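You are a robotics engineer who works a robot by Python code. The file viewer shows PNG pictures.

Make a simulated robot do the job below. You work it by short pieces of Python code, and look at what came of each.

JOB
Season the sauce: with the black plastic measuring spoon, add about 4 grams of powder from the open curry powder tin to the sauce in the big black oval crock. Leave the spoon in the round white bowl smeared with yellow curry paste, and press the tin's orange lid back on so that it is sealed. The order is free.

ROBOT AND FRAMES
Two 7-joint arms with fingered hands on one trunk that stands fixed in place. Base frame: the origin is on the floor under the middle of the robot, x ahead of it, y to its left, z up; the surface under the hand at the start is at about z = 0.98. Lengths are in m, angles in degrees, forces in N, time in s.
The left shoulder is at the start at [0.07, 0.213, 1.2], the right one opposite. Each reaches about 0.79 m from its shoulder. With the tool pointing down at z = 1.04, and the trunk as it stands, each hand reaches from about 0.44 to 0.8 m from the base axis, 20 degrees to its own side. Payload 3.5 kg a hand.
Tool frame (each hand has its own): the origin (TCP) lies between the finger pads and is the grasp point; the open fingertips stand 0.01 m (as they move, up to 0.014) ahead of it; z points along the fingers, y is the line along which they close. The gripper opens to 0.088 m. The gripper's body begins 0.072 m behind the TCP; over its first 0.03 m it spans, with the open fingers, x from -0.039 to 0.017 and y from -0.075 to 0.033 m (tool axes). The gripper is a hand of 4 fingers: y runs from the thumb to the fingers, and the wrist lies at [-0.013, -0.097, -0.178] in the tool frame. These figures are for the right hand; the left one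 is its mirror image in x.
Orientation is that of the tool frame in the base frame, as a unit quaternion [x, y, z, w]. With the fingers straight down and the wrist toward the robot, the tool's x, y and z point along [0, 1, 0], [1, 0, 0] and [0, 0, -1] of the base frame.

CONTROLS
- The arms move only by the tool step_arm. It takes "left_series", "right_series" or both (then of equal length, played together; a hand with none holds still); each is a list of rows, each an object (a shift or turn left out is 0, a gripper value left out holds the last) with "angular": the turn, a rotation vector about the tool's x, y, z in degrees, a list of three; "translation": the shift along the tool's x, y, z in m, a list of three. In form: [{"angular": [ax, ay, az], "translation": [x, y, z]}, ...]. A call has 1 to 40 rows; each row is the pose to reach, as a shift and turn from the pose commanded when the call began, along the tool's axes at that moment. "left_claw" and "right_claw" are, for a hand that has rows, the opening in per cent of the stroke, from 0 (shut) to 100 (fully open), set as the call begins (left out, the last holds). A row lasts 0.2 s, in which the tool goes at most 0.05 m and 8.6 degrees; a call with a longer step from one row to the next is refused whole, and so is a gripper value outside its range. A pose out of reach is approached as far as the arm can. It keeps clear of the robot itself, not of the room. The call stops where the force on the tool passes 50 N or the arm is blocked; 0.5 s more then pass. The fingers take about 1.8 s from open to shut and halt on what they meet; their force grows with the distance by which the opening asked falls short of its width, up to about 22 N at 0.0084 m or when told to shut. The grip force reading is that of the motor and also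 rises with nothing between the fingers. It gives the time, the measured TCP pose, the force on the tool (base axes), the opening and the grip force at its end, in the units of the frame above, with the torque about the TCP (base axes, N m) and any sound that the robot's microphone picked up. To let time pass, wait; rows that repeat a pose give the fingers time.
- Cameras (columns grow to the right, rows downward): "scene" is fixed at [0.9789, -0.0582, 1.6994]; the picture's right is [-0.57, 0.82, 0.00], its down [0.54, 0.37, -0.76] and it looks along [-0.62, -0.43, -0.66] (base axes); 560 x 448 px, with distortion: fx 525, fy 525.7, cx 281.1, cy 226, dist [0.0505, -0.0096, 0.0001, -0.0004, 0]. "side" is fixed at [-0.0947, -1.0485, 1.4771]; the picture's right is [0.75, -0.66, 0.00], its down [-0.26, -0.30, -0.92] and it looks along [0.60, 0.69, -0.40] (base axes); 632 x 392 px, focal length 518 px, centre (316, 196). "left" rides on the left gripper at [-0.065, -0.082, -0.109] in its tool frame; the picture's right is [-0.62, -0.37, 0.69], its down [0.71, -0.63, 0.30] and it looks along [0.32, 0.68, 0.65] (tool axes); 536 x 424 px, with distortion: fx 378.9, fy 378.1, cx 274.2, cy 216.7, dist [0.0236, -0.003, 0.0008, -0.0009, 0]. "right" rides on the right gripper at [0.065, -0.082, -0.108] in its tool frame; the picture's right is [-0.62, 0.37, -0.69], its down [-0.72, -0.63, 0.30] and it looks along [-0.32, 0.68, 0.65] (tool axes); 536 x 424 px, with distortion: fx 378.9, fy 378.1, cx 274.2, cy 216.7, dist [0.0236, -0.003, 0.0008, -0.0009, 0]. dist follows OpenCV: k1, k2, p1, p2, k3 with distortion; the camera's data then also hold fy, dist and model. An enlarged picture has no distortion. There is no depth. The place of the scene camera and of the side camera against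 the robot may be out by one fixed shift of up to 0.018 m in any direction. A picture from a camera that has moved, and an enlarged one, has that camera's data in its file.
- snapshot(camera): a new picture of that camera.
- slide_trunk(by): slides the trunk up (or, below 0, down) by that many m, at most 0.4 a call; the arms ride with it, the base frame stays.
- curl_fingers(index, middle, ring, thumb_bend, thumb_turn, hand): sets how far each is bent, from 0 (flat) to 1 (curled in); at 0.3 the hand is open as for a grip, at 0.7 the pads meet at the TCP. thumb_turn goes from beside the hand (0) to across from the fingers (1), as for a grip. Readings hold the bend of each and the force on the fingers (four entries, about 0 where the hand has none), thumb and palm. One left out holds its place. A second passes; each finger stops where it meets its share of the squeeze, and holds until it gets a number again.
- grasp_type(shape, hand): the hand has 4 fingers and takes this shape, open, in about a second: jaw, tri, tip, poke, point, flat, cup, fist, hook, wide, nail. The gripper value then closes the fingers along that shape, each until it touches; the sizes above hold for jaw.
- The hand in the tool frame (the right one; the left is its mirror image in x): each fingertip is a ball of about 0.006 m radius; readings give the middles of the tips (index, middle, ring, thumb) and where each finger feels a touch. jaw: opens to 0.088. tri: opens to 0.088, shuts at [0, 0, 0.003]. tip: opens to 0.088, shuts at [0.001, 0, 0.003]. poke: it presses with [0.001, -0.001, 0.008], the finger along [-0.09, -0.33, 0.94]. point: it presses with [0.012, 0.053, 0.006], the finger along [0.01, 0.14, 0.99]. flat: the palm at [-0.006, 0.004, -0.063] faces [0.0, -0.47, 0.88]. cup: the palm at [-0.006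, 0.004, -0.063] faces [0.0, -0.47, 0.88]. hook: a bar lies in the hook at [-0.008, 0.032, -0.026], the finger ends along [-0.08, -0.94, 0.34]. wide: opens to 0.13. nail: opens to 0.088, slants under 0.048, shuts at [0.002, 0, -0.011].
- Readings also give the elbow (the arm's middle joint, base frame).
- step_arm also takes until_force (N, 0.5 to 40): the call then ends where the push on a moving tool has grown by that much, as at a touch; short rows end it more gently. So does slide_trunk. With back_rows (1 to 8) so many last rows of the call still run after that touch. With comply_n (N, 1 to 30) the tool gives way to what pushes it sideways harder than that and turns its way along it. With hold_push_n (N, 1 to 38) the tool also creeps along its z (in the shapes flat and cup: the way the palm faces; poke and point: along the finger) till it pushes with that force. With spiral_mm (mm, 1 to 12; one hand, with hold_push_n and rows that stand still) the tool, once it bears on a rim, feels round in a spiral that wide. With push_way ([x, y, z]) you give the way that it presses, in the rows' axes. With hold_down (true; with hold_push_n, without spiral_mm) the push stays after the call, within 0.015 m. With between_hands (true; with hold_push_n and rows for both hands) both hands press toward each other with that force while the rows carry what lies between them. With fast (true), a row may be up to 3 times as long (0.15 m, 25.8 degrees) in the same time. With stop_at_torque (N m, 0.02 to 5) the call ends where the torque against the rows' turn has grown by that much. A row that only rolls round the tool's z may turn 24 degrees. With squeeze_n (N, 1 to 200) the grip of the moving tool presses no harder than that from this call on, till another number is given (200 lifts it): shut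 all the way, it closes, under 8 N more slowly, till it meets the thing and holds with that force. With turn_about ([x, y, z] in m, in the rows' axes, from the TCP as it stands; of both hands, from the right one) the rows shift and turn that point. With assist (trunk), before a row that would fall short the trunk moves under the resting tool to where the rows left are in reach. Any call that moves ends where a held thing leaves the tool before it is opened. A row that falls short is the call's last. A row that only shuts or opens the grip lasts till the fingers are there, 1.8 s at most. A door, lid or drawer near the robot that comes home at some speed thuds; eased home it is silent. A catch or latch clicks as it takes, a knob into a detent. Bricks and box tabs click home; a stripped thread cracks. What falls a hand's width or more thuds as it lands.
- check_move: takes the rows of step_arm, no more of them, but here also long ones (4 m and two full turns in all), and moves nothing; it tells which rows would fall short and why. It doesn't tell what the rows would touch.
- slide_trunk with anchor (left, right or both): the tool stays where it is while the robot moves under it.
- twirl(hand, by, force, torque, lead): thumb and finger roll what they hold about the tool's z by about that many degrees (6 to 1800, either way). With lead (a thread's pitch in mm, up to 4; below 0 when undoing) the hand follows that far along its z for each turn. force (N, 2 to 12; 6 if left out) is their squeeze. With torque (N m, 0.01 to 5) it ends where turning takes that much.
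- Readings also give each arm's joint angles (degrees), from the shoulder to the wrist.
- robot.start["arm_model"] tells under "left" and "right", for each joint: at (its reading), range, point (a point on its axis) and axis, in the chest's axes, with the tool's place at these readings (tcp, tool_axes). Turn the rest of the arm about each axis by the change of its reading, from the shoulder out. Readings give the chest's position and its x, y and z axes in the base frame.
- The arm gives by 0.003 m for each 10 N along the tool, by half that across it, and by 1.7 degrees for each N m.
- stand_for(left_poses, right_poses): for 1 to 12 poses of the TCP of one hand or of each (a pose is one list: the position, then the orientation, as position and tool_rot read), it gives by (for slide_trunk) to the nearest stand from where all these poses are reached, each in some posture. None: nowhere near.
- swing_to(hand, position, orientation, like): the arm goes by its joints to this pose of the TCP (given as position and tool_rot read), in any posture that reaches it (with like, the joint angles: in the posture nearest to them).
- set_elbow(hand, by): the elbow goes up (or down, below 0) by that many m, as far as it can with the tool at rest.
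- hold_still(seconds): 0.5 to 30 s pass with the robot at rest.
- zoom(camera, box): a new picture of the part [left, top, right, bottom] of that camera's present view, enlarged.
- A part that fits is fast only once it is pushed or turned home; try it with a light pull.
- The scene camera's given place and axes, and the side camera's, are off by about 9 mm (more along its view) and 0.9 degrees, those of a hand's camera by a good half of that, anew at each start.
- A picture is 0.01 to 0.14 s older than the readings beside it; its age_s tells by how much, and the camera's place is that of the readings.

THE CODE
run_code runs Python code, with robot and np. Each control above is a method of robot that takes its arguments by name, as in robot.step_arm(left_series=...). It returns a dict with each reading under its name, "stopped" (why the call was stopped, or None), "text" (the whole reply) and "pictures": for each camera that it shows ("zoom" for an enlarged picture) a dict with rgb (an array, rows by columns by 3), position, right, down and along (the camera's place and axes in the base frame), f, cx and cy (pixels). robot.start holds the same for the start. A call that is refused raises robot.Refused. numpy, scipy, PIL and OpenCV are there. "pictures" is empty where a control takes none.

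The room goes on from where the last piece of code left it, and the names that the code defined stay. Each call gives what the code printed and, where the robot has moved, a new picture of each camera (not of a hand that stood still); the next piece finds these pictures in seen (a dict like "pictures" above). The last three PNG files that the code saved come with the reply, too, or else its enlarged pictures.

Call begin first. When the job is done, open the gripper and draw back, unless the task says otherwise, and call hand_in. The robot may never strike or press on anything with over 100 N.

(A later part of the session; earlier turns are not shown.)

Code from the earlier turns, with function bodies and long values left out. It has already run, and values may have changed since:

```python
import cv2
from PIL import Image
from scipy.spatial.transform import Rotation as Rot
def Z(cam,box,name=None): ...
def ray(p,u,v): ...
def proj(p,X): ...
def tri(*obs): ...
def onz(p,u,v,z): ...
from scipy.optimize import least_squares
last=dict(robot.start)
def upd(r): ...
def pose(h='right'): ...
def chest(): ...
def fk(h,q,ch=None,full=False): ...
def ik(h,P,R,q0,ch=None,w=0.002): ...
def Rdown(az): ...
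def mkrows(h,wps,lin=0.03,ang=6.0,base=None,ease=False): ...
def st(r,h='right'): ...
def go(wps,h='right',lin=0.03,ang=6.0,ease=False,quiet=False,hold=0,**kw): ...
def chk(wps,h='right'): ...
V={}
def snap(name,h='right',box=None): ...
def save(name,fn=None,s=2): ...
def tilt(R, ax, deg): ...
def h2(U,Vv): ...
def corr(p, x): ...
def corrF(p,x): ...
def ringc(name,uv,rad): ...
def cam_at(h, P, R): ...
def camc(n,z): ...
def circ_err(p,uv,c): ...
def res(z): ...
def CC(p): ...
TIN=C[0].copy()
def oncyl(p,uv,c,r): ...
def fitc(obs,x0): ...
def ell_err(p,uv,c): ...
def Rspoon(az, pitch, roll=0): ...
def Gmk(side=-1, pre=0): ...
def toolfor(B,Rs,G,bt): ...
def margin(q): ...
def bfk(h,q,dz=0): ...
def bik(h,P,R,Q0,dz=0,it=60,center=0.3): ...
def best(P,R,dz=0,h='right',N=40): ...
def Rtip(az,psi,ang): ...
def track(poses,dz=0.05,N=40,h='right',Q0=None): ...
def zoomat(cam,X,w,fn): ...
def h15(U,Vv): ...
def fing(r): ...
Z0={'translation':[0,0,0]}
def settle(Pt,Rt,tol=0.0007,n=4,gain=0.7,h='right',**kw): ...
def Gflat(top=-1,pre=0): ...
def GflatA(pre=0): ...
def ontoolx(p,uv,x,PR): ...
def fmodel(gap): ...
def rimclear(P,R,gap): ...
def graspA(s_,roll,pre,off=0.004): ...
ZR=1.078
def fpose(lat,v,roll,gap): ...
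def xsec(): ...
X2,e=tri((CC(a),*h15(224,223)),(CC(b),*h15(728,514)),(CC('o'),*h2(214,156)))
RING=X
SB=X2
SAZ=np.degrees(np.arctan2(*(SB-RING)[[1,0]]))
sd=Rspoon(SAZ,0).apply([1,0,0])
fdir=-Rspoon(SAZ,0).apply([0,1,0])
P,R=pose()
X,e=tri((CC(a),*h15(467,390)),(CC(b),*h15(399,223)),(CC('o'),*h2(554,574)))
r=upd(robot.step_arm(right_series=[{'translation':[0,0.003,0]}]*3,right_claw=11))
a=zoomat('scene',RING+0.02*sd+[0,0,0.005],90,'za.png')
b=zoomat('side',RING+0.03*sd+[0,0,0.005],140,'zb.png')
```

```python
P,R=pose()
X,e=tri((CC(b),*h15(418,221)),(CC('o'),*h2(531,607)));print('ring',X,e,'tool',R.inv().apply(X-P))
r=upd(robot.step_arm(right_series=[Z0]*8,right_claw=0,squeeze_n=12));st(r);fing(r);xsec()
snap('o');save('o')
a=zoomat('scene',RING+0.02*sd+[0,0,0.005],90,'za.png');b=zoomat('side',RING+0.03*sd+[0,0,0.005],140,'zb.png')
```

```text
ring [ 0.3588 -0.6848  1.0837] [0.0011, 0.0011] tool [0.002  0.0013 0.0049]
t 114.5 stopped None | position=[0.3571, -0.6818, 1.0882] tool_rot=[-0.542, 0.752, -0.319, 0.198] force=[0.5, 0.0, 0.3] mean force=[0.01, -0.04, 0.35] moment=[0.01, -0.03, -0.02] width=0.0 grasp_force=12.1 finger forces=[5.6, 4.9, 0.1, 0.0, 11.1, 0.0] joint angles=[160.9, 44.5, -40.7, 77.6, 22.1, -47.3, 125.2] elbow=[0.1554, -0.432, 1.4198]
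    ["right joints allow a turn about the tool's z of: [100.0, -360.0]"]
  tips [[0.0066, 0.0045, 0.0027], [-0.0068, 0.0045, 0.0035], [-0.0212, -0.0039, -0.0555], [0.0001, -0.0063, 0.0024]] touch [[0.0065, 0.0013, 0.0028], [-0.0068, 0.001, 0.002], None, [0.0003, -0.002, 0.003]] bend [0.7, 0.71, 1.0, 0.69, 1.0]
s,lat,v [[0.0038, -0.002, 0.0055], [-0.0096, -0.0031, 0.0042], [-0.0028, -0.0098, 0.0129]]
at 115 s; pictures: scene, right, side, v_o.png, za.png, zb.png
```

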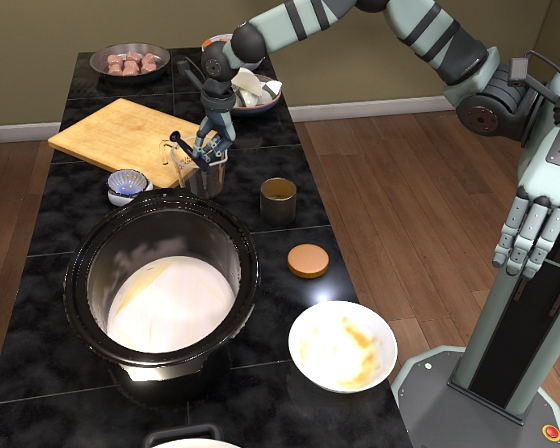

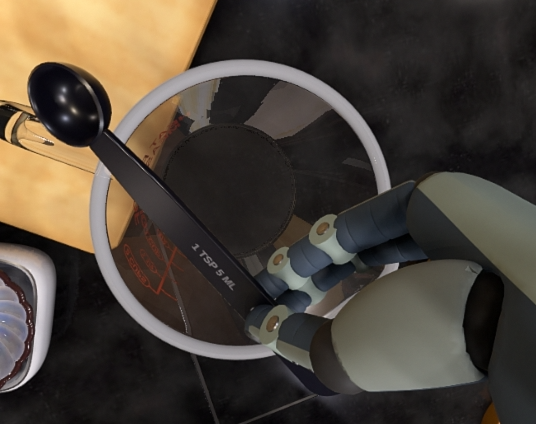

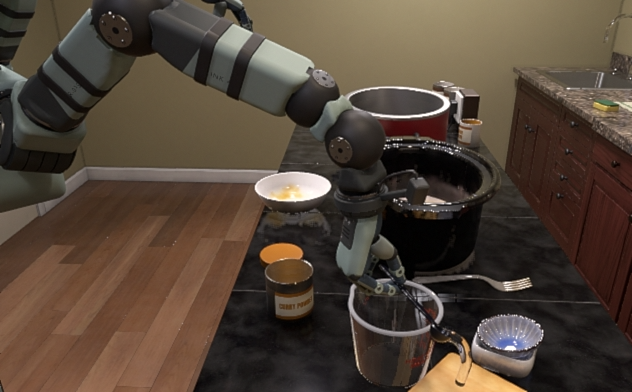

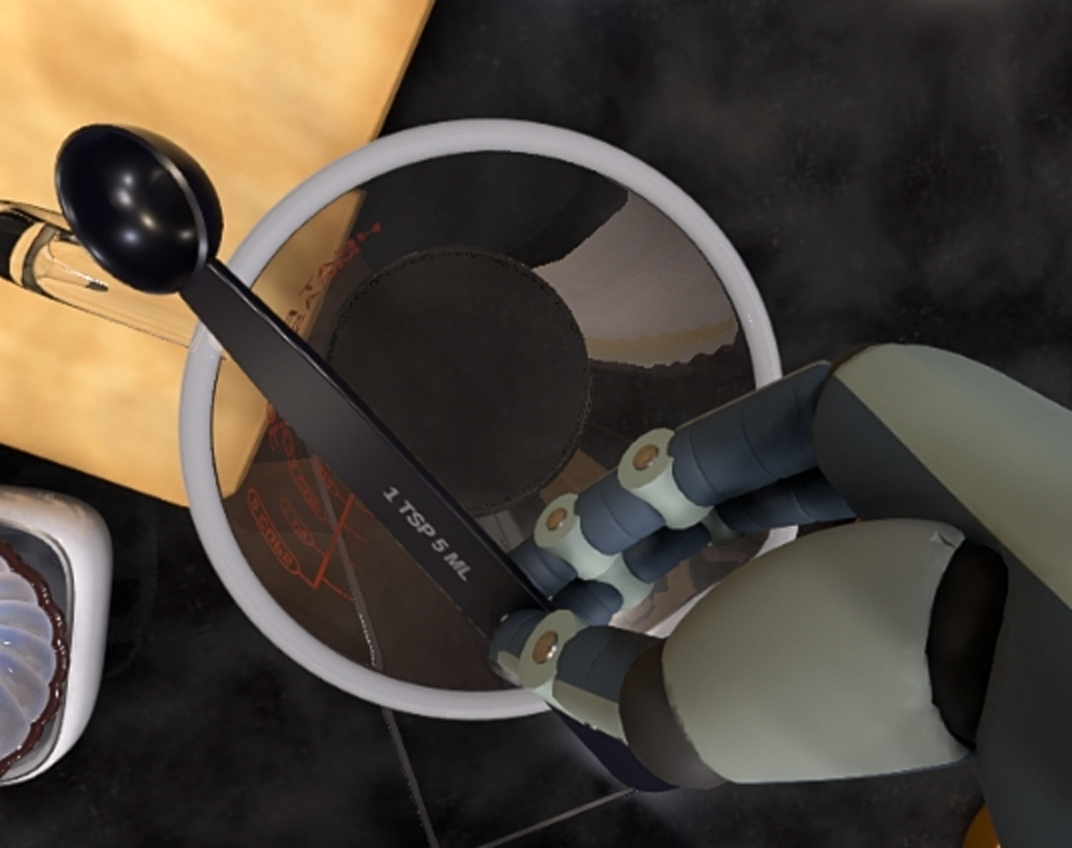

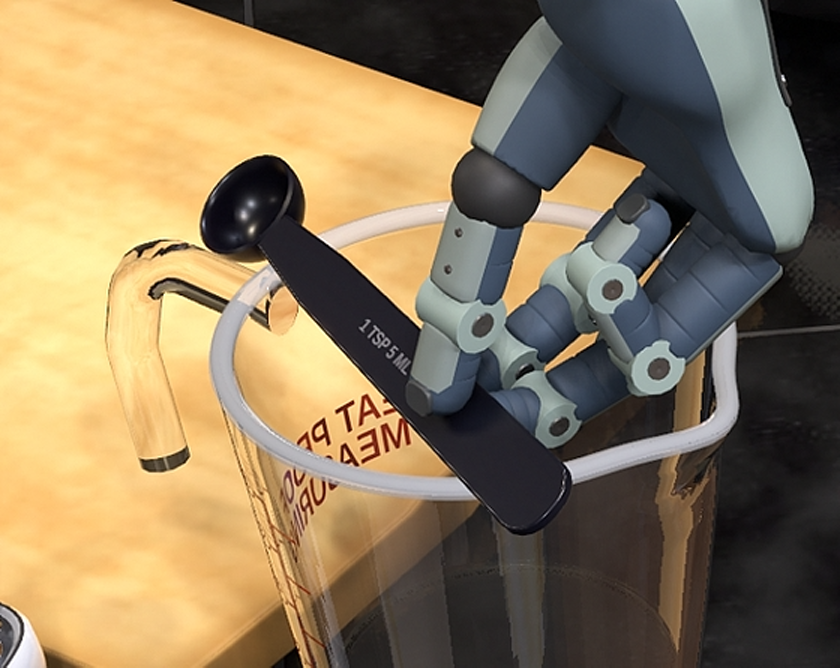

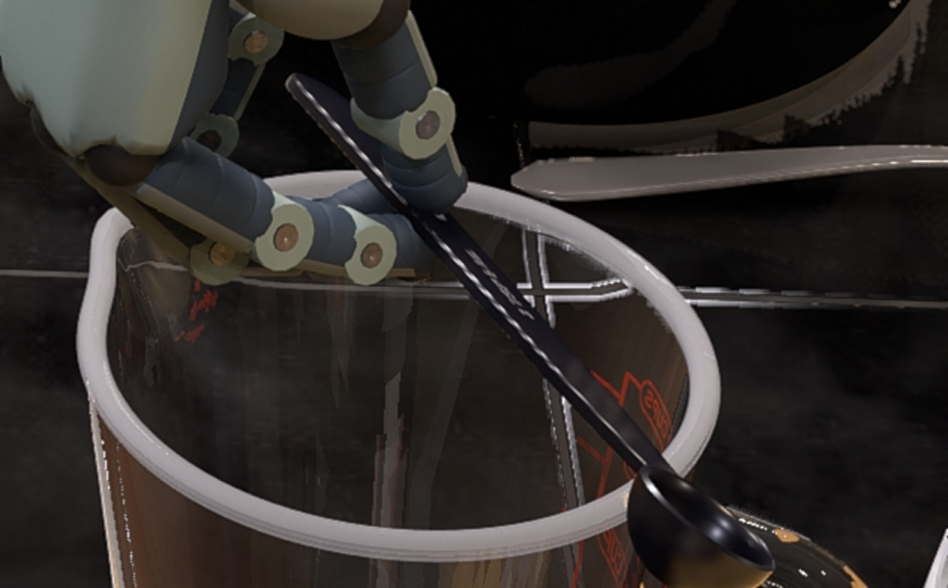

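```python
P,R=pose()
r=go([(P+[0,0,0.02],R)],lin=0.004,hold=1);fing(r)
snap('p1')
r=upd(robot.hold_still(seconds=5));st(r);fing(r)
snap('p2')
Image.fromarray(np.hstack([cv2.resize(V[n]['rgb'][30:400,0:340],None,fx=2,fy=2,interpolation=cv2.INTER_CUBIC) for n in('p1','p2')])).save('cmp.png')
a=zoomat('scene',RING+0.03*sd+[0,0,0.025],90,'za.png');b=zoomat('side',RING+0.05*sd+[0,0,0.022],140,'zb.png')
```

```text
t 116.3 stopped None | position=[0.357, -0.6813, 1.1065] tool_rot=[-0.542, 0.752, -0.319, 0.198] force=[-0.9, -0.4, -0.5] moment=[0.01, 0.01, 0.02] width=0.0 grasp_force=11.8 finger forces=[5.5, 5.2, 0.0, 0.1, 10.4, 0.0] joint angles=[162.0, 42.9, -41.3, 76.7, 22.8, -49.8, 124.6] elbow=[0.1547, -0.4257, 1.4259]
    ["right joints allow a turn about the tool's z of: [100.0, -360.0]"]
  tips [[0.0066, 0.0045, 0.0027], [-0.0068, 0.0045, 0.0035], [-0.0212, -0.0039, -0.0555], [0.0001, -0.0063, 0.0024]] touch [[0.0069, 0.001, 0.0035], [-0.0067, 0.0011, 0.003], None, [0.0005, -0.0015, 0.0025]] bend [0.7, 0.71, 1.0, 0.69, 1.0]
t 121.3 stopped None | position=[0.3571, -0.6809, 1.1064] tool_rot=[-0.542, 0.752, -0.319, 0.198] force=[-0.1, -0.6, -0.2] mean force=[0.2, -0.04, -0.14] moment=[0.02, 0.0, 0.0] width=0.0 grasp_force=12.2 finger forces=[5.2, 5.6, 0.1, 0.2, 10.6, 0.1] joint angles=[162.0, 42.9, -41.2, 76.8, 22.8, -49.8, 124.7] elbow=[0.1547, -0.4257, 1.4259]
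  tips [[0.0084, 0.005, 0.003], [-0.0061, 0.0038, 0.0034], [-0.0212, -0.0039, -0.0555], [0.0007, -0.0069, 0.0015]] touch [[0.0079, 0.0007, 0.0025], [-0.0058, 0.0007, 0.0029], None, [0.0011, -0.002, 0.0031]] bend [0.7, 0.71, 1.0, 0.69, 1.0]
at 121 s; pictures: scene, right, side, cmp.png, za.png, zb.png
```

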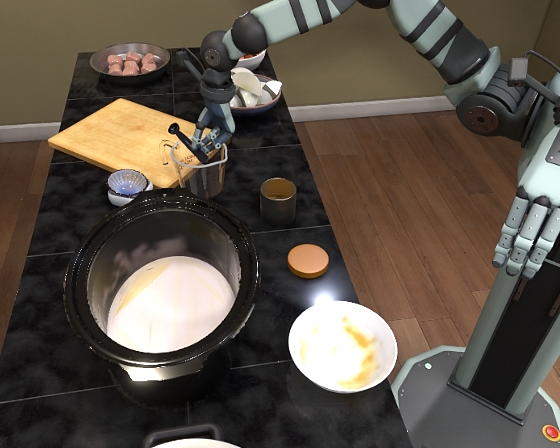

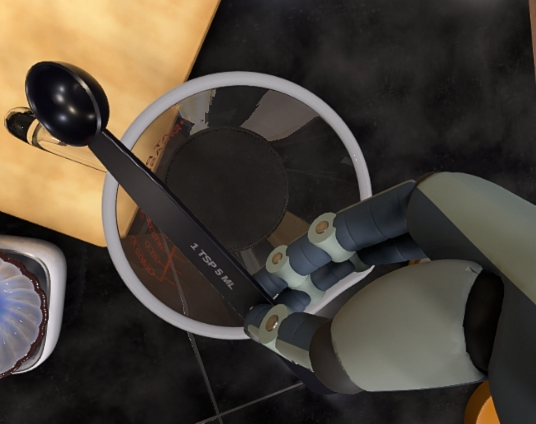

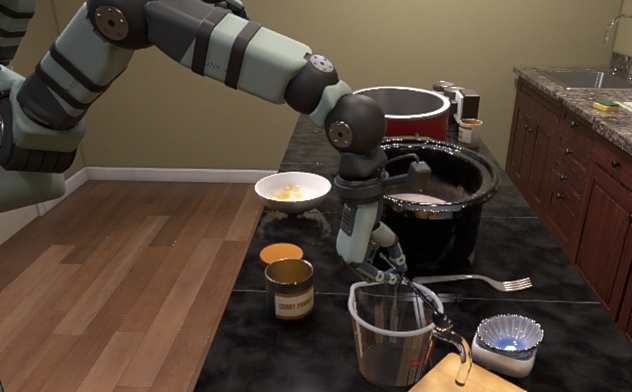

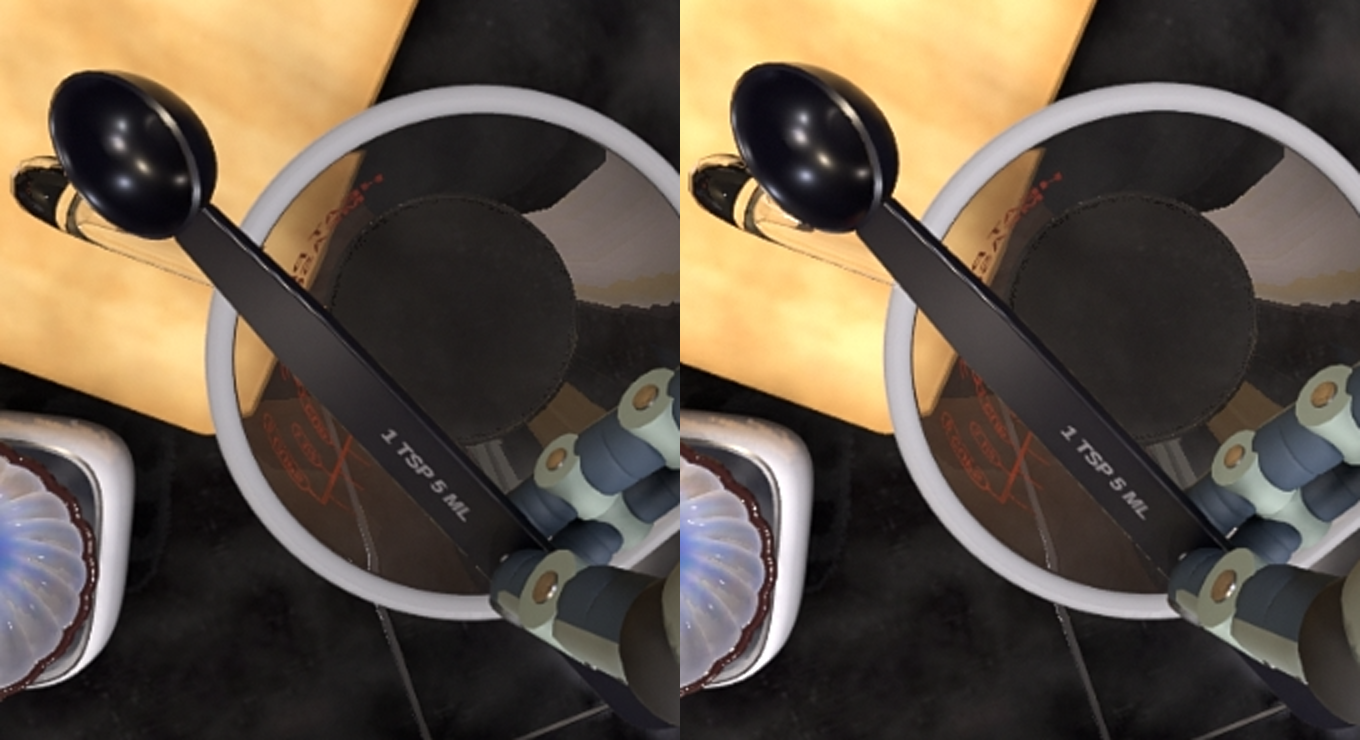

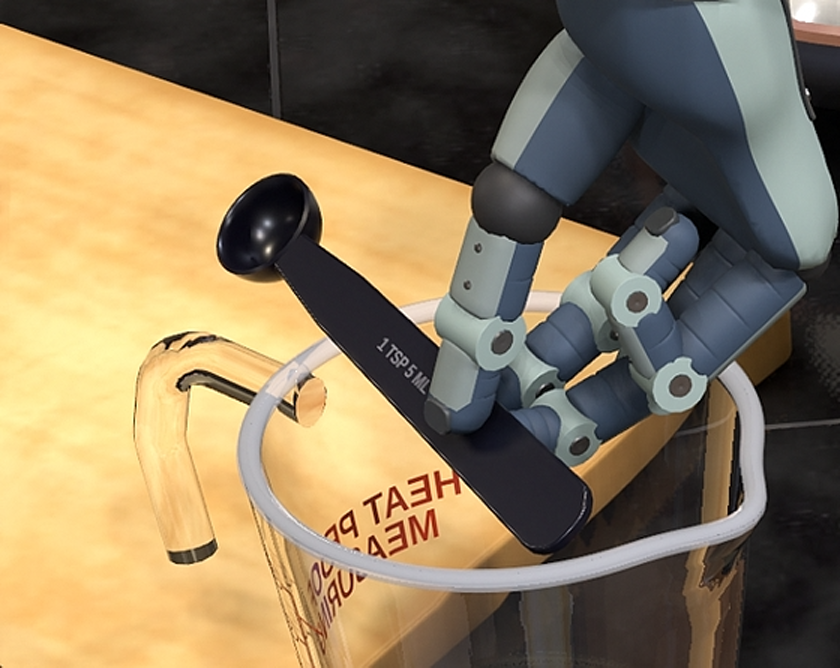

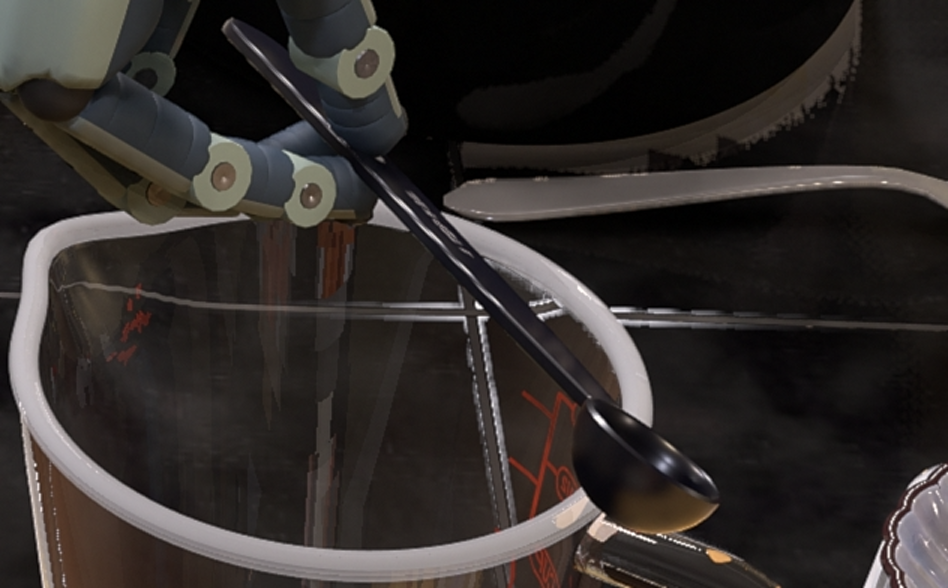

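```python
def fit_rim(obs,PR,c0,n0,rad=0.0135):
    P,R=PR;th=np.linspace(0,2*np.pi,361)
    def circ(x):
        n=Rot.from_rotvec([x[3],0,x[4]]).apply(n0);u=np.cross(n,[0,0,1.]);u/=np.linalg.norm(u);v=np.cross(n,u)
        return x[:3]+x[5]*(np.outer(np.cos(th),u)+np.outer(np.sin(th),v)),n
    def f(x):
        c,n=circ(x);e=[]
        for p,l,w in obs:
            pp=proj(p,P+R.apply(c));sc=np.linalg.norm(P+R.apply(x[:3])-p['position'])/p['f']*1000
            cen=pp.mean(0)
            for uv in l:
                d=np.linalg.norm(pp-uv,axis=1);i=d.argmin();t=pp[(i+1)%360]-pp[i-1 if i else 359];nn=np.array([t[1],-t[0]]);nn/=np.linalg.norm(nn)
                e.append(w*sc*nn@(uv-pp[i]))
        return np.r_[e,(x[5]-rad)*1000]
    s=least_squares(f,np.r_[c0,0,0,rad],x_scale=[.001]*3+[.1,.1,.001],diff_step=None)
    return s.x[:3],circ(s.x)[1],s.x[5],s.fun
hc=[((u-680+.5)/2-.5,(v+.5)/2-.5+30) for u,v in[(731,110),(765,64),(830,95),(872,150),(882,205),(840,232),(770,195),(740,150)]]
c,n,rad,e=fit_rim([(CC('p2'),hc,1),(CC(a),[h15(*x) for x in[(218,245),(240,198),(285,174),(307,205),(290,250),(240,275)]],.6),(CC(b),[h15(*x) for x in[(586,400),(640,418),(700,465),(719,497),(690,496),(620,452)]],.6)],pose(),[0.098,0,0.009],np.array([0,-1,0.]))
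print(c,n,rad,e.round(1))
pin=np.array([0.001,-0.0023,0.003])
s_=c-pin;print(np.linalg.norm(s_),s_/np.linalg.norm(s_),np.degrees(np.arcsin(n@s_/np.linalg.norm(s_))))
```

```text
[0.1026 0.0034 0.0107] [ 0.064  -0.9874 -0.1444] 0.013546069937657529 [-0.5 -0.3  1.1  0.7 -0.2  0.4  0.  -0.3  1.1  0.7 -0.2 -0.7 -0.8  0.3 -1.  -0.5 -0.5  0.4 -0.2 -1.1  0. ]
0.10208127620858422 [0.9956 0.0554 0.0754] -0.1020116279559922
at 121 s; pictures: none, as the robot has not moved
```

```python
def setG(c,n):
    global GS,BT
    s=np.array(c)-pin;s/=np.linalg.norm(s);n=np.array(n)-s*(s@n);n/=np.linalg.norm(n)
    GS=Rot.from_matrix(np.stack([s,np.cross(n,s),n],1));BT=np.array(c,float)
setG(c,n)
def TP(B,Rs): return toolfor(B,Rs,GS,BT)
P,R=pose()
r=go([(P+[0,0,0.05],R),(P+[0.0,0.06,0.13],R)],lin=0.02,hold=1);fing(r)
def hd(az): return np.array([np.cos(np.radians(az)),np.sin(np.radians(az)),0])
T0=np.array([TIN[0],TIN[1],0])
for dz in(0.0,0.04,0.07):
  for azs in(145,160,175):
    for azp,psi in((225,0),(240,0),(240,-25),(225,-25),(225,25)):
        ps=[TP(T0+[0,0,1.0],Rspoon(azs,63)),TP(T0+0.019*hd(azs)+[0,0,1.0],Rspoon(azs,47)),TP(T0+[0,0,1.04],Rspoon(azs,20)),TP(T0+[0,0,1.10],Rspoon(azs,0)),TP(T0+[0,0,1.19],Rspoon(azs+10,0))]
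        for s_ in np.linspace(0.25,1,4): ps.append(TP((T0*(1-s_)+s_*np.array([0.585,-0.51,0]))+[0,0,1.19],Rspoon(azs+10+(azp-azs-10)*min(1,s_*1.2),0)))
        ps+=[TP([0.585,-0.51,1.17],Rtip(azp,psi,a_)) for a_ in(25,50,75,100,135)]
        q=np.array([[126,5,-30,110,50,-30,-30.]]);ms=[]
        for P_,R_ in ps:
            q,ep,er,mg,pts=bik('right',P_,R_,q,dz,it=30);ms.append(int(mg[0]) if ep[0]<.002 and er[0]<1 else -1)
        print(dz,azs,azp,psi,ms,q[0].round(0),pts[0,5].round(2))
```

```text
t 123.7 stopped None | position=[0.358, -0.6233, 1.2367] tool_rot=[-0.542, 0.752, -0.319, 0.198] force=[0.2, -0.5, 0.4] moment=[0.02, -0.02, 0.02] width=0.0 grasp_force=11.9 finger forces=[5.1, 5.5, 0.0, 0.0, 10.5, 0.0] joint angles=[170.5, 25.7, -42.7, 81.1, 25.3, -64.1, 127.5] elbow=[0.135, -0.3581, 1.489]
    ["right joints allow a turn about the tool's z of: [10.0, -210.0]"]
  tips [[0.0084, 0.005, 0.003], [-0.0061, 0.0038, 0.0034], [-0.0212, -0.0039, -0.0555], [0.0007, -0.0069, 0.0015]] touch [[0.0078, 0.0006, 0.0029], [-0.0062, -0.0004, 0.0017], None, [0.0007, -0.0015, 0.0027]] bend [0.7, 0.71, 1.0, 0.69, 1.0]
0.0 145 225 0 [22, 29, 32, 30, 23, 19, 18, 18, 17, 24, 14, 14, 16, 9] [ 160.   60.  -33.   95.  -75.   27. -131.] [ 0.34 -0.52  1.18]
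0.0 145 240 0 [22, 29, 32, 30, 23, 19, 20, 16, 14, 21, 17, 16, 13, 13] [ 156.   71.  -21.   76.  -70.    2. -117.] [ 0.35 -0.58  1.18]
0.0 145 240 -25 [22, 29, 32, 30, 23, 19, 20, 16, 14, 20, 18, 21, -1, -1] [  95.   76.   50.  109.  -84.   35. -172.] [ 0.37 -0.39  1.12]
0.0 145 225 -25 [22, 29, 32, 30, 23, 19, 18, 18, 17, 24, 17, 15, 18, 2] [140.  27. -13. 114.  -8. 112. -94.] [ 0.4  -0.36  1.12]
0.0 145 225 25 [22, 29, 32, 30, 23, 19, 18, 18, 17, 27, 22, 24, 34, 16] [  89.   62.  104.   18.   -3.  -76. -129.] [ 0.42 -0.68  1.22]
0.0 160 225 0 [11, 18, 31, 28, 22, 21, 20, 19, 17, 24, 14, 14, 16, 9] [ 160.   60.  -33.   95.  -75.   27. -131.] [ 0.34 -0.52  1.18]
0.0 160 240 0 [11, 18, 31, 28, 22, 21, 19, 15, 14, 21, 17, 16, 13, 13] [ 156.   71.  -21.   76.  -70.    2. -117.] [ 0.35 -0.58  1.18]
0.0 160 240 -25 [11, 18, 31, 28, 22, 21, 19, 15, 14, 20, 18, 21, -1, -1] [  95.   76.   50.  109.  -84.   35. -172.] [ 0.37 -0.39  1.12]
0.0 160 225 -25 [11, 18, 31, 28, 22, 21, 20, 19, 17, 25, 17, 15, 18, 2] [140.  27. -13. 114.  -8. 112. -94.] [ 0.4  -0.36  1.12]
0.0 160 225 25 [11, 18, 31, 28, 22, 21, 20, 19, 17, 27, 22, 24, 34, 16] [  89.   62.  104.   18.   -3.  -76. -129.] [ 0.42 -0.68  1.22]
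0.0 175 225 0 [3, 9, 26, 26, 16, 18, 21, 19, 17, 24, 14, 14, 16, 9] [ 160.   60.  -33.   95.  -75.   27. -131.] [ 0.34 -0.52  1.18]
0.0 175 240 0 [3, 9, 26, 26, 16, 15, 15, 14, 14, 21, 17, 16, 13, 13] [ 156.   71.  -21.   76.  -70.    2. -117.] [ 0.35 -0.58  1.18]
0.0 175 240 -25 [3, 9, 26, 26, 16, 15, 15, 14, 14, 20, 18, 21, -1, -1] [  95.   76.   50.  109.  -84.   35. -172.] [ 0.37 -0.39  1.12]
0.0 175 225 -25 [3, 9, 26, 26, 16, 18, 21, 19, 17, 25, 17, 15, 18, 2] [140.  27. -13. 114.  -8. 112. -94.] [ 0.4  -0.36  1.12]
0.0 175 225 25 [3, 9, 26, 26, 16, 18, 21, 19, 17, 27, 22, 24, 34, 16] [  89.   62.  104.   18.   -3.  -76. -129.] [ 0.42 -0.68  1.22]
0.04 145 225 0 [23, 30, 34, 32, 25, 21, 20, 20, 19, 26, 16, 16, 17, 10] [ 157.   70.  -26.   94.  -73.   21. -139.] [ 0.34 -0.52  1.18]
0.04 145 240 0 [23, 30, 34, 32, 25, 21, 21, 16, 16, 23, 20, 18, 14, 20] [ 149.   82.   -5.   77.  -63.   -8. -127.] [ 0.35 -0.58  1.18]
0.04 145 240 -25 [23, 30, 34, 32, 25, 21, 21, 16, 16, 22, 22, 23, -1, -1] [  74.   74.   67.  107.  -84.   31. -172.] [ 0.37 -0.39  1.12]
0.04 145 225 -25 [23, 30, 34, 32, 25, 21, 20, 20, 19, 26, 21, 19, 25, -1] [132.  28. -12. 111. -10. 115. -93.] [ 0.4  -0.36  1.12]
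0.04 145 225 25 [23, 30, 34, 32, 25, 21, 20, 20, 19, 29, 23, 24, 39, 16] [  81.   62.  110.   18.   -4.  -77. -132.] [ 0.42 -0.68  1.22]
0.04 160 225 0 [13, 20, 33, 30, 24, 23, 23, 21, 19, 26, 16, 16, 17, 10] [ 157.   70.  -26.   94.  -73.   21. -139.] [ 0.34 -0.52  1.18]
0.04 160 240 0 [13, 20, 33, 30, 24, 23, 23, 15, 16, 23, 20, 18, 14, 20] [ 149.   82.   -5.   77.  -63.   -8. -127.] [ 0.35 -0.58  1.18]
0.04 160 240 -25 [13, 20, 33, 30, 24, 23, 23, 15, 16, 22, 22, 23, -1, -1] [  74.   74.   67.  107.  -84.   31. -172.] [ 0.37 -0.39  1.12]
0.04 160 225 -25 [13, 20, 33, 30, 24, 23, 23, 21, 19, 26, 21, 19, 25, -1] [132.  28. -12. 111. -10. 115. -93.] [ 0.4  -0.36  1.12]
0.04 160 225 25 [13, 20, 33, 30, 24, 23, 23, 21, 19, 29, 23, 24, 39, 16] [  81.   62.  110.   18.   -4.  -77. -132.] [ 0.42 -0.68  1.22]
0.04 175 225 0 [4, 10, 32, 29, 19, 22, 24, 20, 19, 26, 16, 16, 17, 10] [ 157.   70.  -26.   94.  -73.   21. -139.] [ 0.34 -0.52  1.18]
0.04 175 240 0 [4, 10, 32, 29, 19, 19, 19, 15, 16, 23, 20, 18, 14, 20] [ 149.   82.   -5.   77.  -63.   -8. -127.] [ 0.35 -0.58  1.18]
0.04 175 240 -25 [4, 10, 32, 29, 19, 19, 19, 15, 16, 22, 22, 23, -1, -1] [  74.   74.   67.  107.  -84.   31. -172.] [ 0.37 -0.39  1.12]
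0.04 175 225 -25 [4, 10, 32, 29, 19, 22, 24, 20, 19, 27, 21, 19, 25, -1] [132.  28. -12. 111. -10. 115. -93.] [ 0.4  -0.36  1.12]
0.04 175 225 25 [4, 10, 32, 29, 19, 22, 24, 20, 19, 29, 23, 24, 39, 16] [  81.   62.  110.   18.   -4.  -77. -132.] [ 0.42 -0.68  1.22]
0.07 145 225 0 [25, 31, 35, 33, 26, 22, 21, 22, 20, 29, 19, 17, 18, 13] [ 152.   78.  -17.   93.  -70.   16. -145.] [ 0.34 -0.52  1.18]
0.07 145 240 0 [25, 31, 35, 33, 26, 22, 23, 17, 16, 24, 22, 20, 16, 19] [ 118.   84.   24.   75.  -65.   -9. -128.] [ 0.35 -0.58  1.18]
0.07 145 240 -25 [25, 31, 35, 33, 26, 22, 23, 17, 16, 24, 25, 17, 14, -1] [121.  17. -30. 109. -20. 115. -70.] [ 0.37 -0.41  1.12]
0.07 145 225 -25 [25, 31, 35, 33, 26, 22, 21, 22, 20, 28, 24, 23, 27, -1] [126.  29. -10. 108. -10. 115. -91.] [ 0.4  -0.36  1.12]
0.07 145 225 25 [25, 31, 35, 33, 26, 22, 21, 22, 20, 29, 25, 26, 41, 10] [  77.   59.  114.   13.   -1.  -80. -138.] [ 0.42 -0.68  1.22]
0.07 160 225 0 [15, 21, 34, 31, 26, 24, 24, 22, 20, 29, 19, 17, 18, 13] [ 152.   78.  -17.   93.  -70.   16. -145.] [ 0.34 -0.52  1.18]
0.07 160 240 0 [15, 21, 34, 31, 26, 24, 25, 16, 16, 24, 22, 20, 16, 19] [ 118.   84.   24.   75.  -65.   -9. -128.] [ 0.35 -0.58  1.18]
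0.07 160 240 -25 [15, 21, 34, 31, 26, 24, 25, 16, 16, 24, 25, 17, 14, -1] [121.  17. -30. 109. -20. 115. -70.] [ 0.37 -0.41  1.12]
0.07 160 225 -25 [15, 21, 34, 31, 26, 24, 24, 22, 20, 28, 24, 23, 27, -1] [126.  29. -10. 108. -10. 115. -91.] [ 0.4  -0.36  1.12]
0.07 160 225 25 [15, 21, 34, 31, 26, 24, 24, 22, 20, 29, 25, 26, 41, 10] [  77.   59.  114.   13.   -1.  -80. -138.] [ 0.42 -0.68  1.22]
0.07 175 225 0 [7, 12, 33, 30, 23, 25, 26, 21, 20, 29, 19, 17, 18, 13] [ 152.   78.  -17.   93.  -70.   16. -145.] [ 0.34 -0.52  1.18]
0.07 175 240 0 [7, 12, 33, 30, 23, 23, 22, 15, 17, 24, 22, 20, 16, 19] [ 118.   84.   24.   75.  -65.   -9. -128.] [ 0.35 -0.58  1.18]
0.07 175 240 -25 [7, 12, 33, 30, 23, 23, 22, 15, 17, 24, 25, 17, 14, -1] [121.  17. -30. 109. -20. 115. -70.] [ 0.37 -0.41  1.12]
0.07 175 225 -25 [7, 12, 33, 30, 23, 25, 26, 21, 20, 28, 24, 23, 27, -1] [126.  29. -10. 108. -10. 115. -91.] [ 0.4  -0.36  1.12]
0.07 175 225 25 [7, 12, 33, 30, 23, 25, 26, 21, 20, 29, 25, 26, 41, 10] [  77.   59.  114.   13.   -1.  -80. -138.] [ 0.42 -0.68  1.22]
at 124 s; pictures: scene, right, side
```

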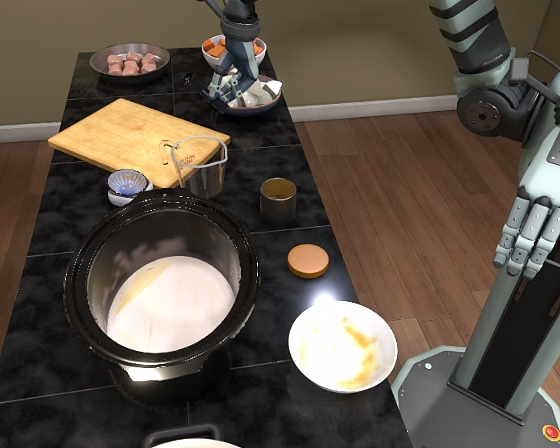

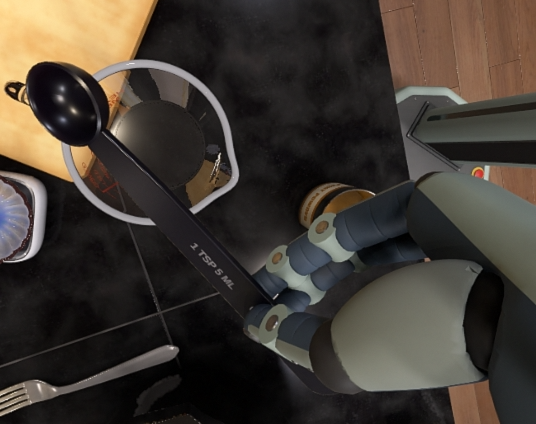

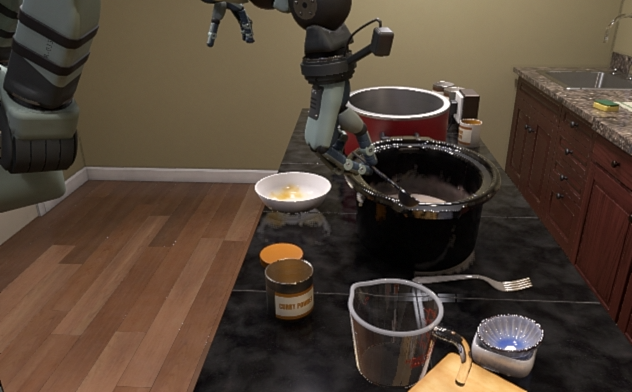

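```python
Pl,Rl=pose('left')
r=go([(Pl+[-0.02,0.2,0.0],Rl)],h='left',lin=0.035)
Pe,Re=TP(T0+[0,0,1.19],Rspoon(150,10))
qs=np.array(last['right_joint angles'])
qe,ep,er,mg,pts=bik('right',Pe,Re,np.array([[126,5,-30,110,50,-50,-110.]]),0.04,it=60);qe=qe[0];print(qe.round(0),ep,mg)
Q=np.linspace(qs,qe,13);p,Rm,pts,_=bfk('right',Q,0.04)
for i in range(13): print(p[i].round(3),'bowl',(p[i]+Rm[i]@BT).round(3),'cam',(p[i]+Rm[i]@[0.07,-0.08,-0.107]).round(3),'wrist',pts[i,5].round(3))
```

```text
t 126.0 stopped None | position=[0.4942, 0.1368, 1.325] tool_rot=[0.707, 0.707, 0.0, -0.001] force=[1.1, -0.3, -0.6] moment=[0.0, -0.02, 0.03] width=0.0875 grasp_force=0.0 finger forces=[0.0, 0.0, 0.0, 0.1, 0.0, 0.1] joint angles=[166.5, 17.6, 43.5, 95.7, 54.1, -34.1, -16.6] elbow=[0.1578, 0.286, 1.5152]
    ["left joints allow a turn about the tool's z of: [100.0, -60.0]"]
[ 134.    4.  -30.   79.   44.  -52. -116.] [0.] [27.1453]
[ 0.354 -0.621  1.24 ] bowl [ 0.324 -0.72   1.236] cam [ 0.316 -0.675  1.376] wrist [ 0.309 -0.582  1.434]
[ 0.366 -0.611  1.24 ] bowl [ 0.371 -0.714  1.244] cam [ 0.358 -0.662  1.381] wrist [ 0.324 -0.572  1.434]
[ 0.374 -0.6    1.236] bowl [ 0.415 -0.694  1.244] cam [ 0.397 -0.639  1.38 ] wrist [ 0.34  -0.561  1.432]
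[ 0.379 -0.587  1.231] bowl [ 0.45  -0.662  1.236] cam [ 0.43  -0.607  1.372] wrist [ 0.356 -0.55   1.429]
[ 0.381 -0.576  1.225] bowl [ 0.473 -0.622  1.221] cam [ 0.453 -0.57   1.358] wrist [ 0.371 -0.538  1.425]
[ 0.379 -0.566  1.22 ] bowl [ 0.48 -0.58  1.2 ] cam [ 0.464 -0.532  1.339] wrist [ 0.387 -0.526  1.418]
[ 0.376 -0.559  1.215] bowl [ 0.47  -0.54   1.179] cam [ 0.463 -0.496  1.32 ] wrist [ 0.403 -0.514  1.41 ]
[ 0.372 -0.556  1.211] bowl [ 0.447 -0.507  1.16 ] cam [ 0.452 -0.466  1.302] wrist [ 0.419 -0.501  1.401]
[ 0.37  -0.555  1.21 ] bowl [ 0.414 -0.485  1.148] cam [ 0.435 -0.444  1.289] wrist [ 0.434 -0.488  1.39 ]
[ 0.37  -0.557  1.209] bowl [ 0.377 -0.476  1.145] cam [ 0.414 -0.432  1.281] wrist [ 0.448 -0.474  1.377]
[ 0.375 -0.56   1.209] bowl [ 0.343 -0.48   1.152] cam [ 0.396 -0.428  1.281] wrist [ 0.462 -0.46   1.363]
[ 0.385 -0.563  1.209] bowl [ 0.319 -0.494  1.168] cam [ 0.385 -0.433  1.286] wrist [ 0.475 -0.445  1.347]
[ 0.398 -0.564  1.206] bowl [ 0.308 -0.516  1.19 ] cam [ 0.384 -0.442  1.294] wrist [ 0.487 -0.43   1.33 ]
at 126 s; pictures: scene, left, side
```

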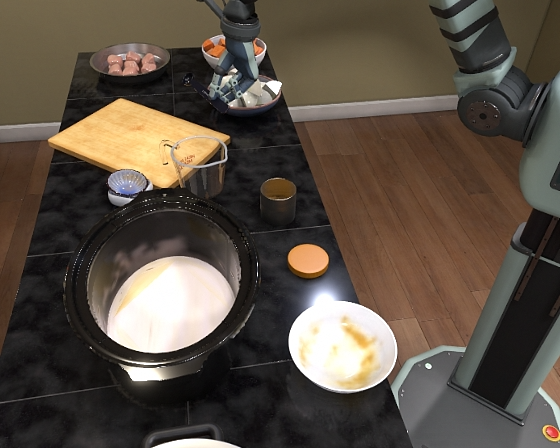

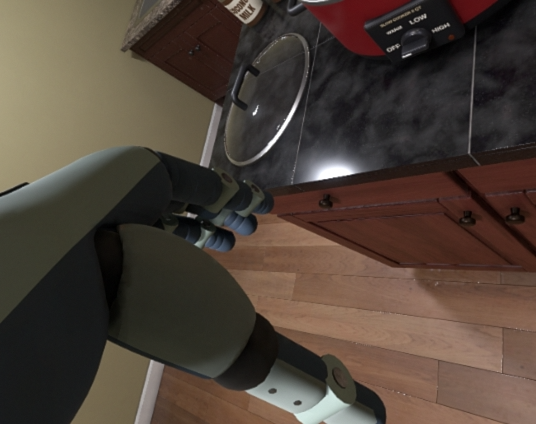

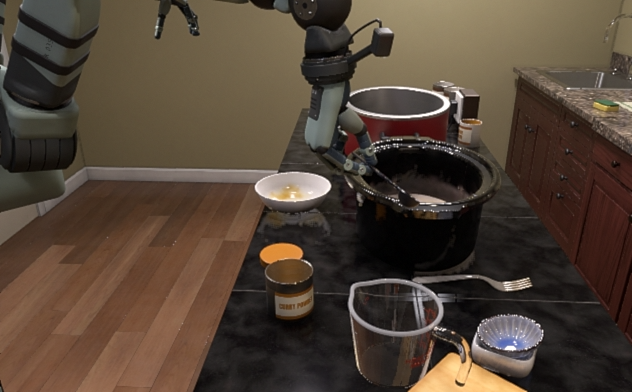

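```python
W=[(p[i]+[-0.01*np.sin(np.pi*i/12),0,0.03*np.sin(np.pi*i/12)],Rot.from_matrix(Rm[i])) for i in range(1,12)]+[(Pe,Re)]
r=go(W[:6],ang=7.5);r=go(W[6:],ang=7.5,hold=2);fing(r)
snap('q');save('q')
b=zoomat('side',T0+[0.03,-0.02,1.19],130,'zb.png')
```

```text
t 130.1 stopped None | position=[0.3667, -0.5579, 1.2462] tool_rot=[0.978, 0.077, -0.138, -0.137] force=[-0.6, -0.2, 0.3] moment=[-0.02, 0.02, 0.0] width=0.0 grasp_force=12.0 finger forces=[5.1, 5.5, 0.0, 0.0, 10.4, 0.0] joint angles=[146.4, 4.4, -64.5, 81.0, -18.8, -63.5, 37.1] elbow=[0.2416, -0.2623, 1.4749]
    ["right joints allow a turn about the tool's z of: [70.0, -110.0]"]
t 134.6 stopped None | position=[0.3975, -0.5637, 1.2049] tool_rot=[0.256, 0.717, -0.631, -0.147] force=[0.9, 0.2, 0.0] mean force=[-0.09, -0.16, 0.14] moment=[0.0, 0.0, 0.01] width=0.0005 grasp_force=11.6 finger forces=[5.3, 5.2, 0.1, 0.1, 10.4, 0.1] joint angles=[111.4, -9.1, -88.7, 78.3, -54.0, -48.0, -56.6] elbow=[0.3489, -0.1965, 1.3505]
    ["right joints allow a turn about the tool's z of: [30.0, -30.0]"]
  tips [[0.0084, 0.005, 0.003], [-0.0069, 0.0043, 0.0031], [-0.0212, -0.0039, -0.0555], [0.0007, -0.0069, 0.0015]] touch [[0.0078, 0.001, 0.0031], [-0.0061, 0.0004, 0.002], None, [0.0009, -0.002, 0.0025]] bend [0.7, 0.71, 1.0, 0.69, 1.0]
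at 135 s; pictures: scene, right, side, v_q.png, zb.png
```

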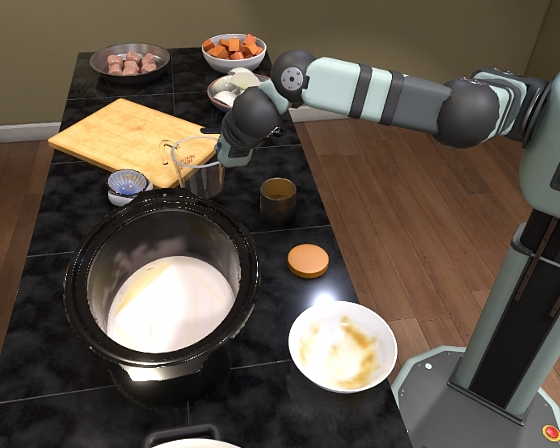

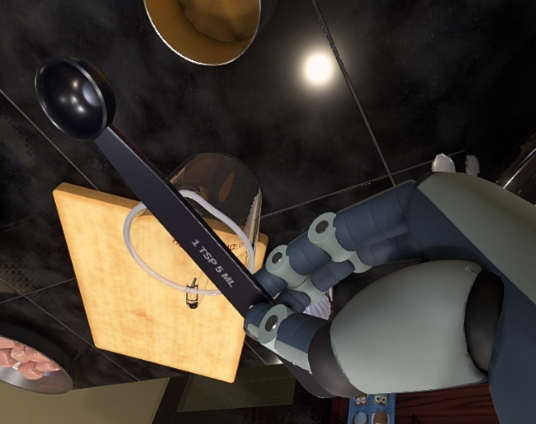

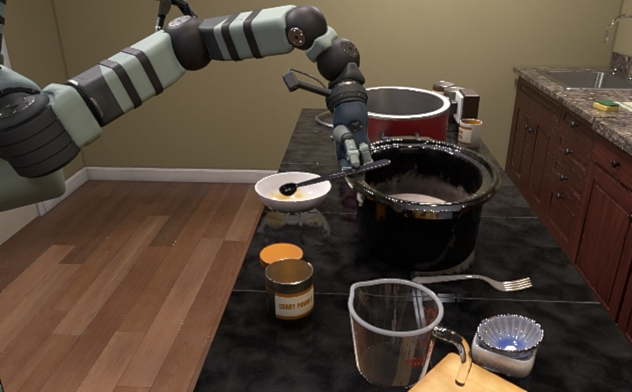

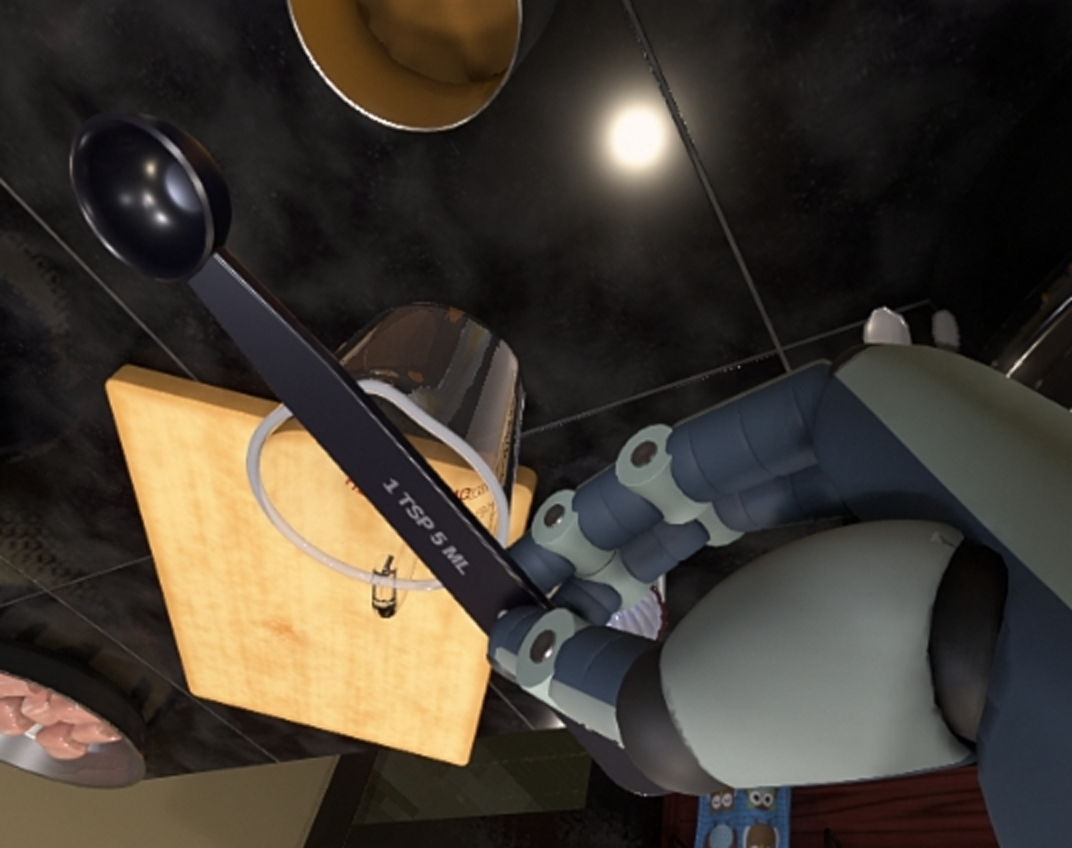

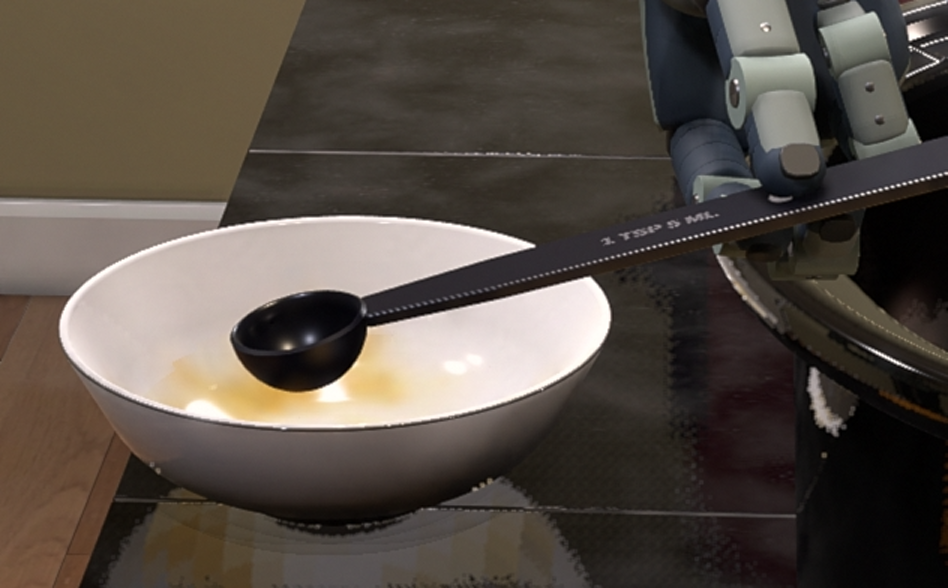

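```python
c,n,rad,e=fit_rim([(CC('q'),[h2(*x) for x in[(70,165),(85,125),(115,114),(165,140),(205,195),(215,235),(175,280),(125,262),(88,220)]],1),(CC(b),[h15(*x) for x in[(230,337),(260,305),(320,289),(366,305),(335,340),(275,357)]],.8)],pose(),BT,GS.apply([0,0,1]))
print(c,n,rad,e.round(1));setG(c,n)
AZS=150;u_=hd(AZS)
def SP(u,z,th,az=None,lat=0):
    az=AZS if az is None else az
    return TP(T0+u*hd(az)+lat*hd(az+90)+[0,0,z],Rspoon(az,th))
Wscoop=[SP(0.005,1.08,55),SP(-0.002,1.0,62),SP(0.018,0.998,48),SP(0.017,1.03,25),SP(0.0,1.09,0)]
chk(Wscoop)
CB=np.array([0.585,-0.51,0])
Wcarry=[SP(0,1.19,0,az=160),TP((T0+CB)/2+[0,0,1.19],Rspoon(205,0)),TP(CB+[0,0,1.19],Rspoon(232,0))]
Wpour=[TP(CB+[0,0,1.17],Rspoon(232,a_)) for a_ in(45,90,135)]
chk(Wcarry);chk(Wcarry+Wpour)
```

```text
[0.0992 0.0061 0.009 ] [ 0.0694 -0.9902 -0.1213] 0.01332102748100394 [ 0.1  0.7  0.1  0.2 -0.1 -0.4  0.  -0.2 -0.1 -1.1 -0.4 -0.2  0.6  0.5 -0.3 -0.2]
every row is in reach
right fingertips at the last pose, as now bent (base frame): [[0.388, -0.561, 1.084], [0.4, -0.57, 1.083], [0.444, -0.53, 1.097], [0.394, -0.566, 1.094]]
every row is in reach
right fingertips at the last pose, as now bent (base frame): [[0.64, -0.438, 1.183], [0.65, -0.427, 1.183], [0.617, -0.379, 1.196], [0.646, -0.433, 1.193]]
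every row is in reach
right fingertips at the last pose, as now bent (base frame): [[0.548, -0.557, 1.239], [0.542, -0.566, 1.25], [0.484, -0.55, 1.253], [0.54, -0.568, 1.237]]
at 135 s; pictures: scene, side
```

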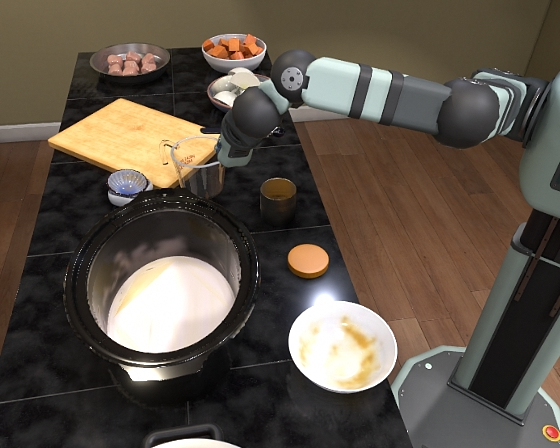

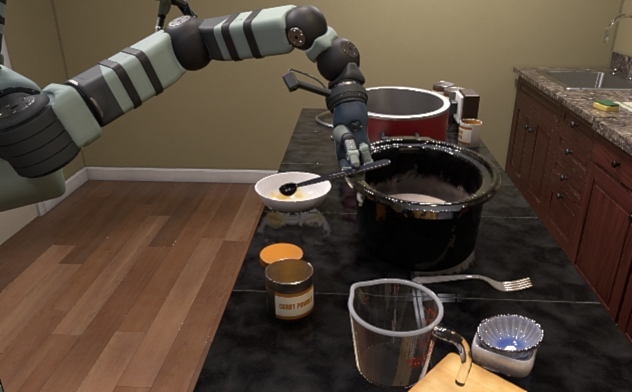

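```python
CB=np.array([0.605,-0.50,0]);AZP=232
def spoon_now():
    P,R=pose();Rs=R*GS;B=P+R.apply(BT);e=Rs.as_euler('ZYX',degrees=True);return B,e
def sn(): 
    B,e=spoon_now();print('  bowl',B,'az,pitch,roll',e.round(1),'tilt',np.degrees(np.arccos((pose()[1]*GS).apply([0,0,1])[2])).round(1))
def goS(wps,lin=0.02,ang=4,hold=1,run=True,**kw):
    # waypoints of the spoon's bowl (B,Rs); interpolated in the spoon's frame
    P,R=pose();Ba,Ra=P+R.apply(BT),R*GS;out=[]
    for B,Rs in wps:
        B=np.array(B,float);rv=(Rs*Ra.inv()).as_rotvec()
        n=max(1,int(np.ceil(max(np.linalg.norm(B-Ba)/lin,np.degrees(np.linalg.norm(rv))/ang))))
        for i in range(1,n+1): out.append(TP(Ba+(B-Ba)*i/n,Rot.from_rotvec(rv*i/n)*Ra))
        Ba,Ra=B,Rs
    if not run: return out
    r=go(out,lin=0.05,ang=8.5,hold=hold,**kw);sn();return r
def Sw(u,z,th,az=None,lat=0):
    az=AZS if az is None else az
    return (T0+u*hd(az)+lat*hd(az+90)+[0,0,z],Rspoon(az,th))
carry=[Sw(0,1.19,0,az=160),((T0+CB)/2+[0,0,1.19],Rspoon(205,0)),(CB+[0,0,1.19],Rspoon(AZP,0))]
pour=[(CB+[0,0,1.17],Rspoon(AZP,45)),(CB+[0,0,1.17],Rspoon(AZP,95)),(CB+[0,0,1.215],Rspoon(AZP,135))]
chk([TP(*w) for w in carry+pour])
r=goS(carry);fing(r)
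```

```text
every row is in reach
right fingertips at the last pose, as now bent (base frame): [[0.568, -0.548, 1.284], [0.562, -0.556, 1.295], [0.504, -0.54, 1.298], [0.56, -0.558, 1.282]]
t 142.2 stopped None | position=[0.6645, -0.419, 1.1866] tool_rot=[-0.34, 0.668, -0.616, 0.242] force=[-0.2, 0.9, 0.3] moment=[-0.04, -0.01, 0.01] width=0.0 grasp_force=12.5 finger forces=[5.1, 5.0, 0.0, 0.0, 9.9, 0.0] joint angles=[132.7, -8.5, -25.1, 78.4, 5.6, -21.8, -149.1] elbow=[0.3046, -0.1793, 1.4208]
    ["right joints allow a turn about the tool's z of: [360.0, -40.0]"]
  bowl [ 0.6056 -0.4995  1.1889] az,pitch,roll [-128.    -0.2   -0.2] tilt 0.3
  tips [[0.0084, 0.005, 0.003], [-0.0069, 0.0043, 0.0031], [-0.0212, -0.0039, -0.0555], [0.0007, -0.0069, 0.0015]] touch [[0.0078, 0.0009, 0.0032], [-0.0054, 0.0001, 0.0021], None, [0.0007, -0.0021, 0.003]] bend [0.7, 0.71, 1.0, 0.69, 1.0]
at 142 s; pictures: scene, right, side
```

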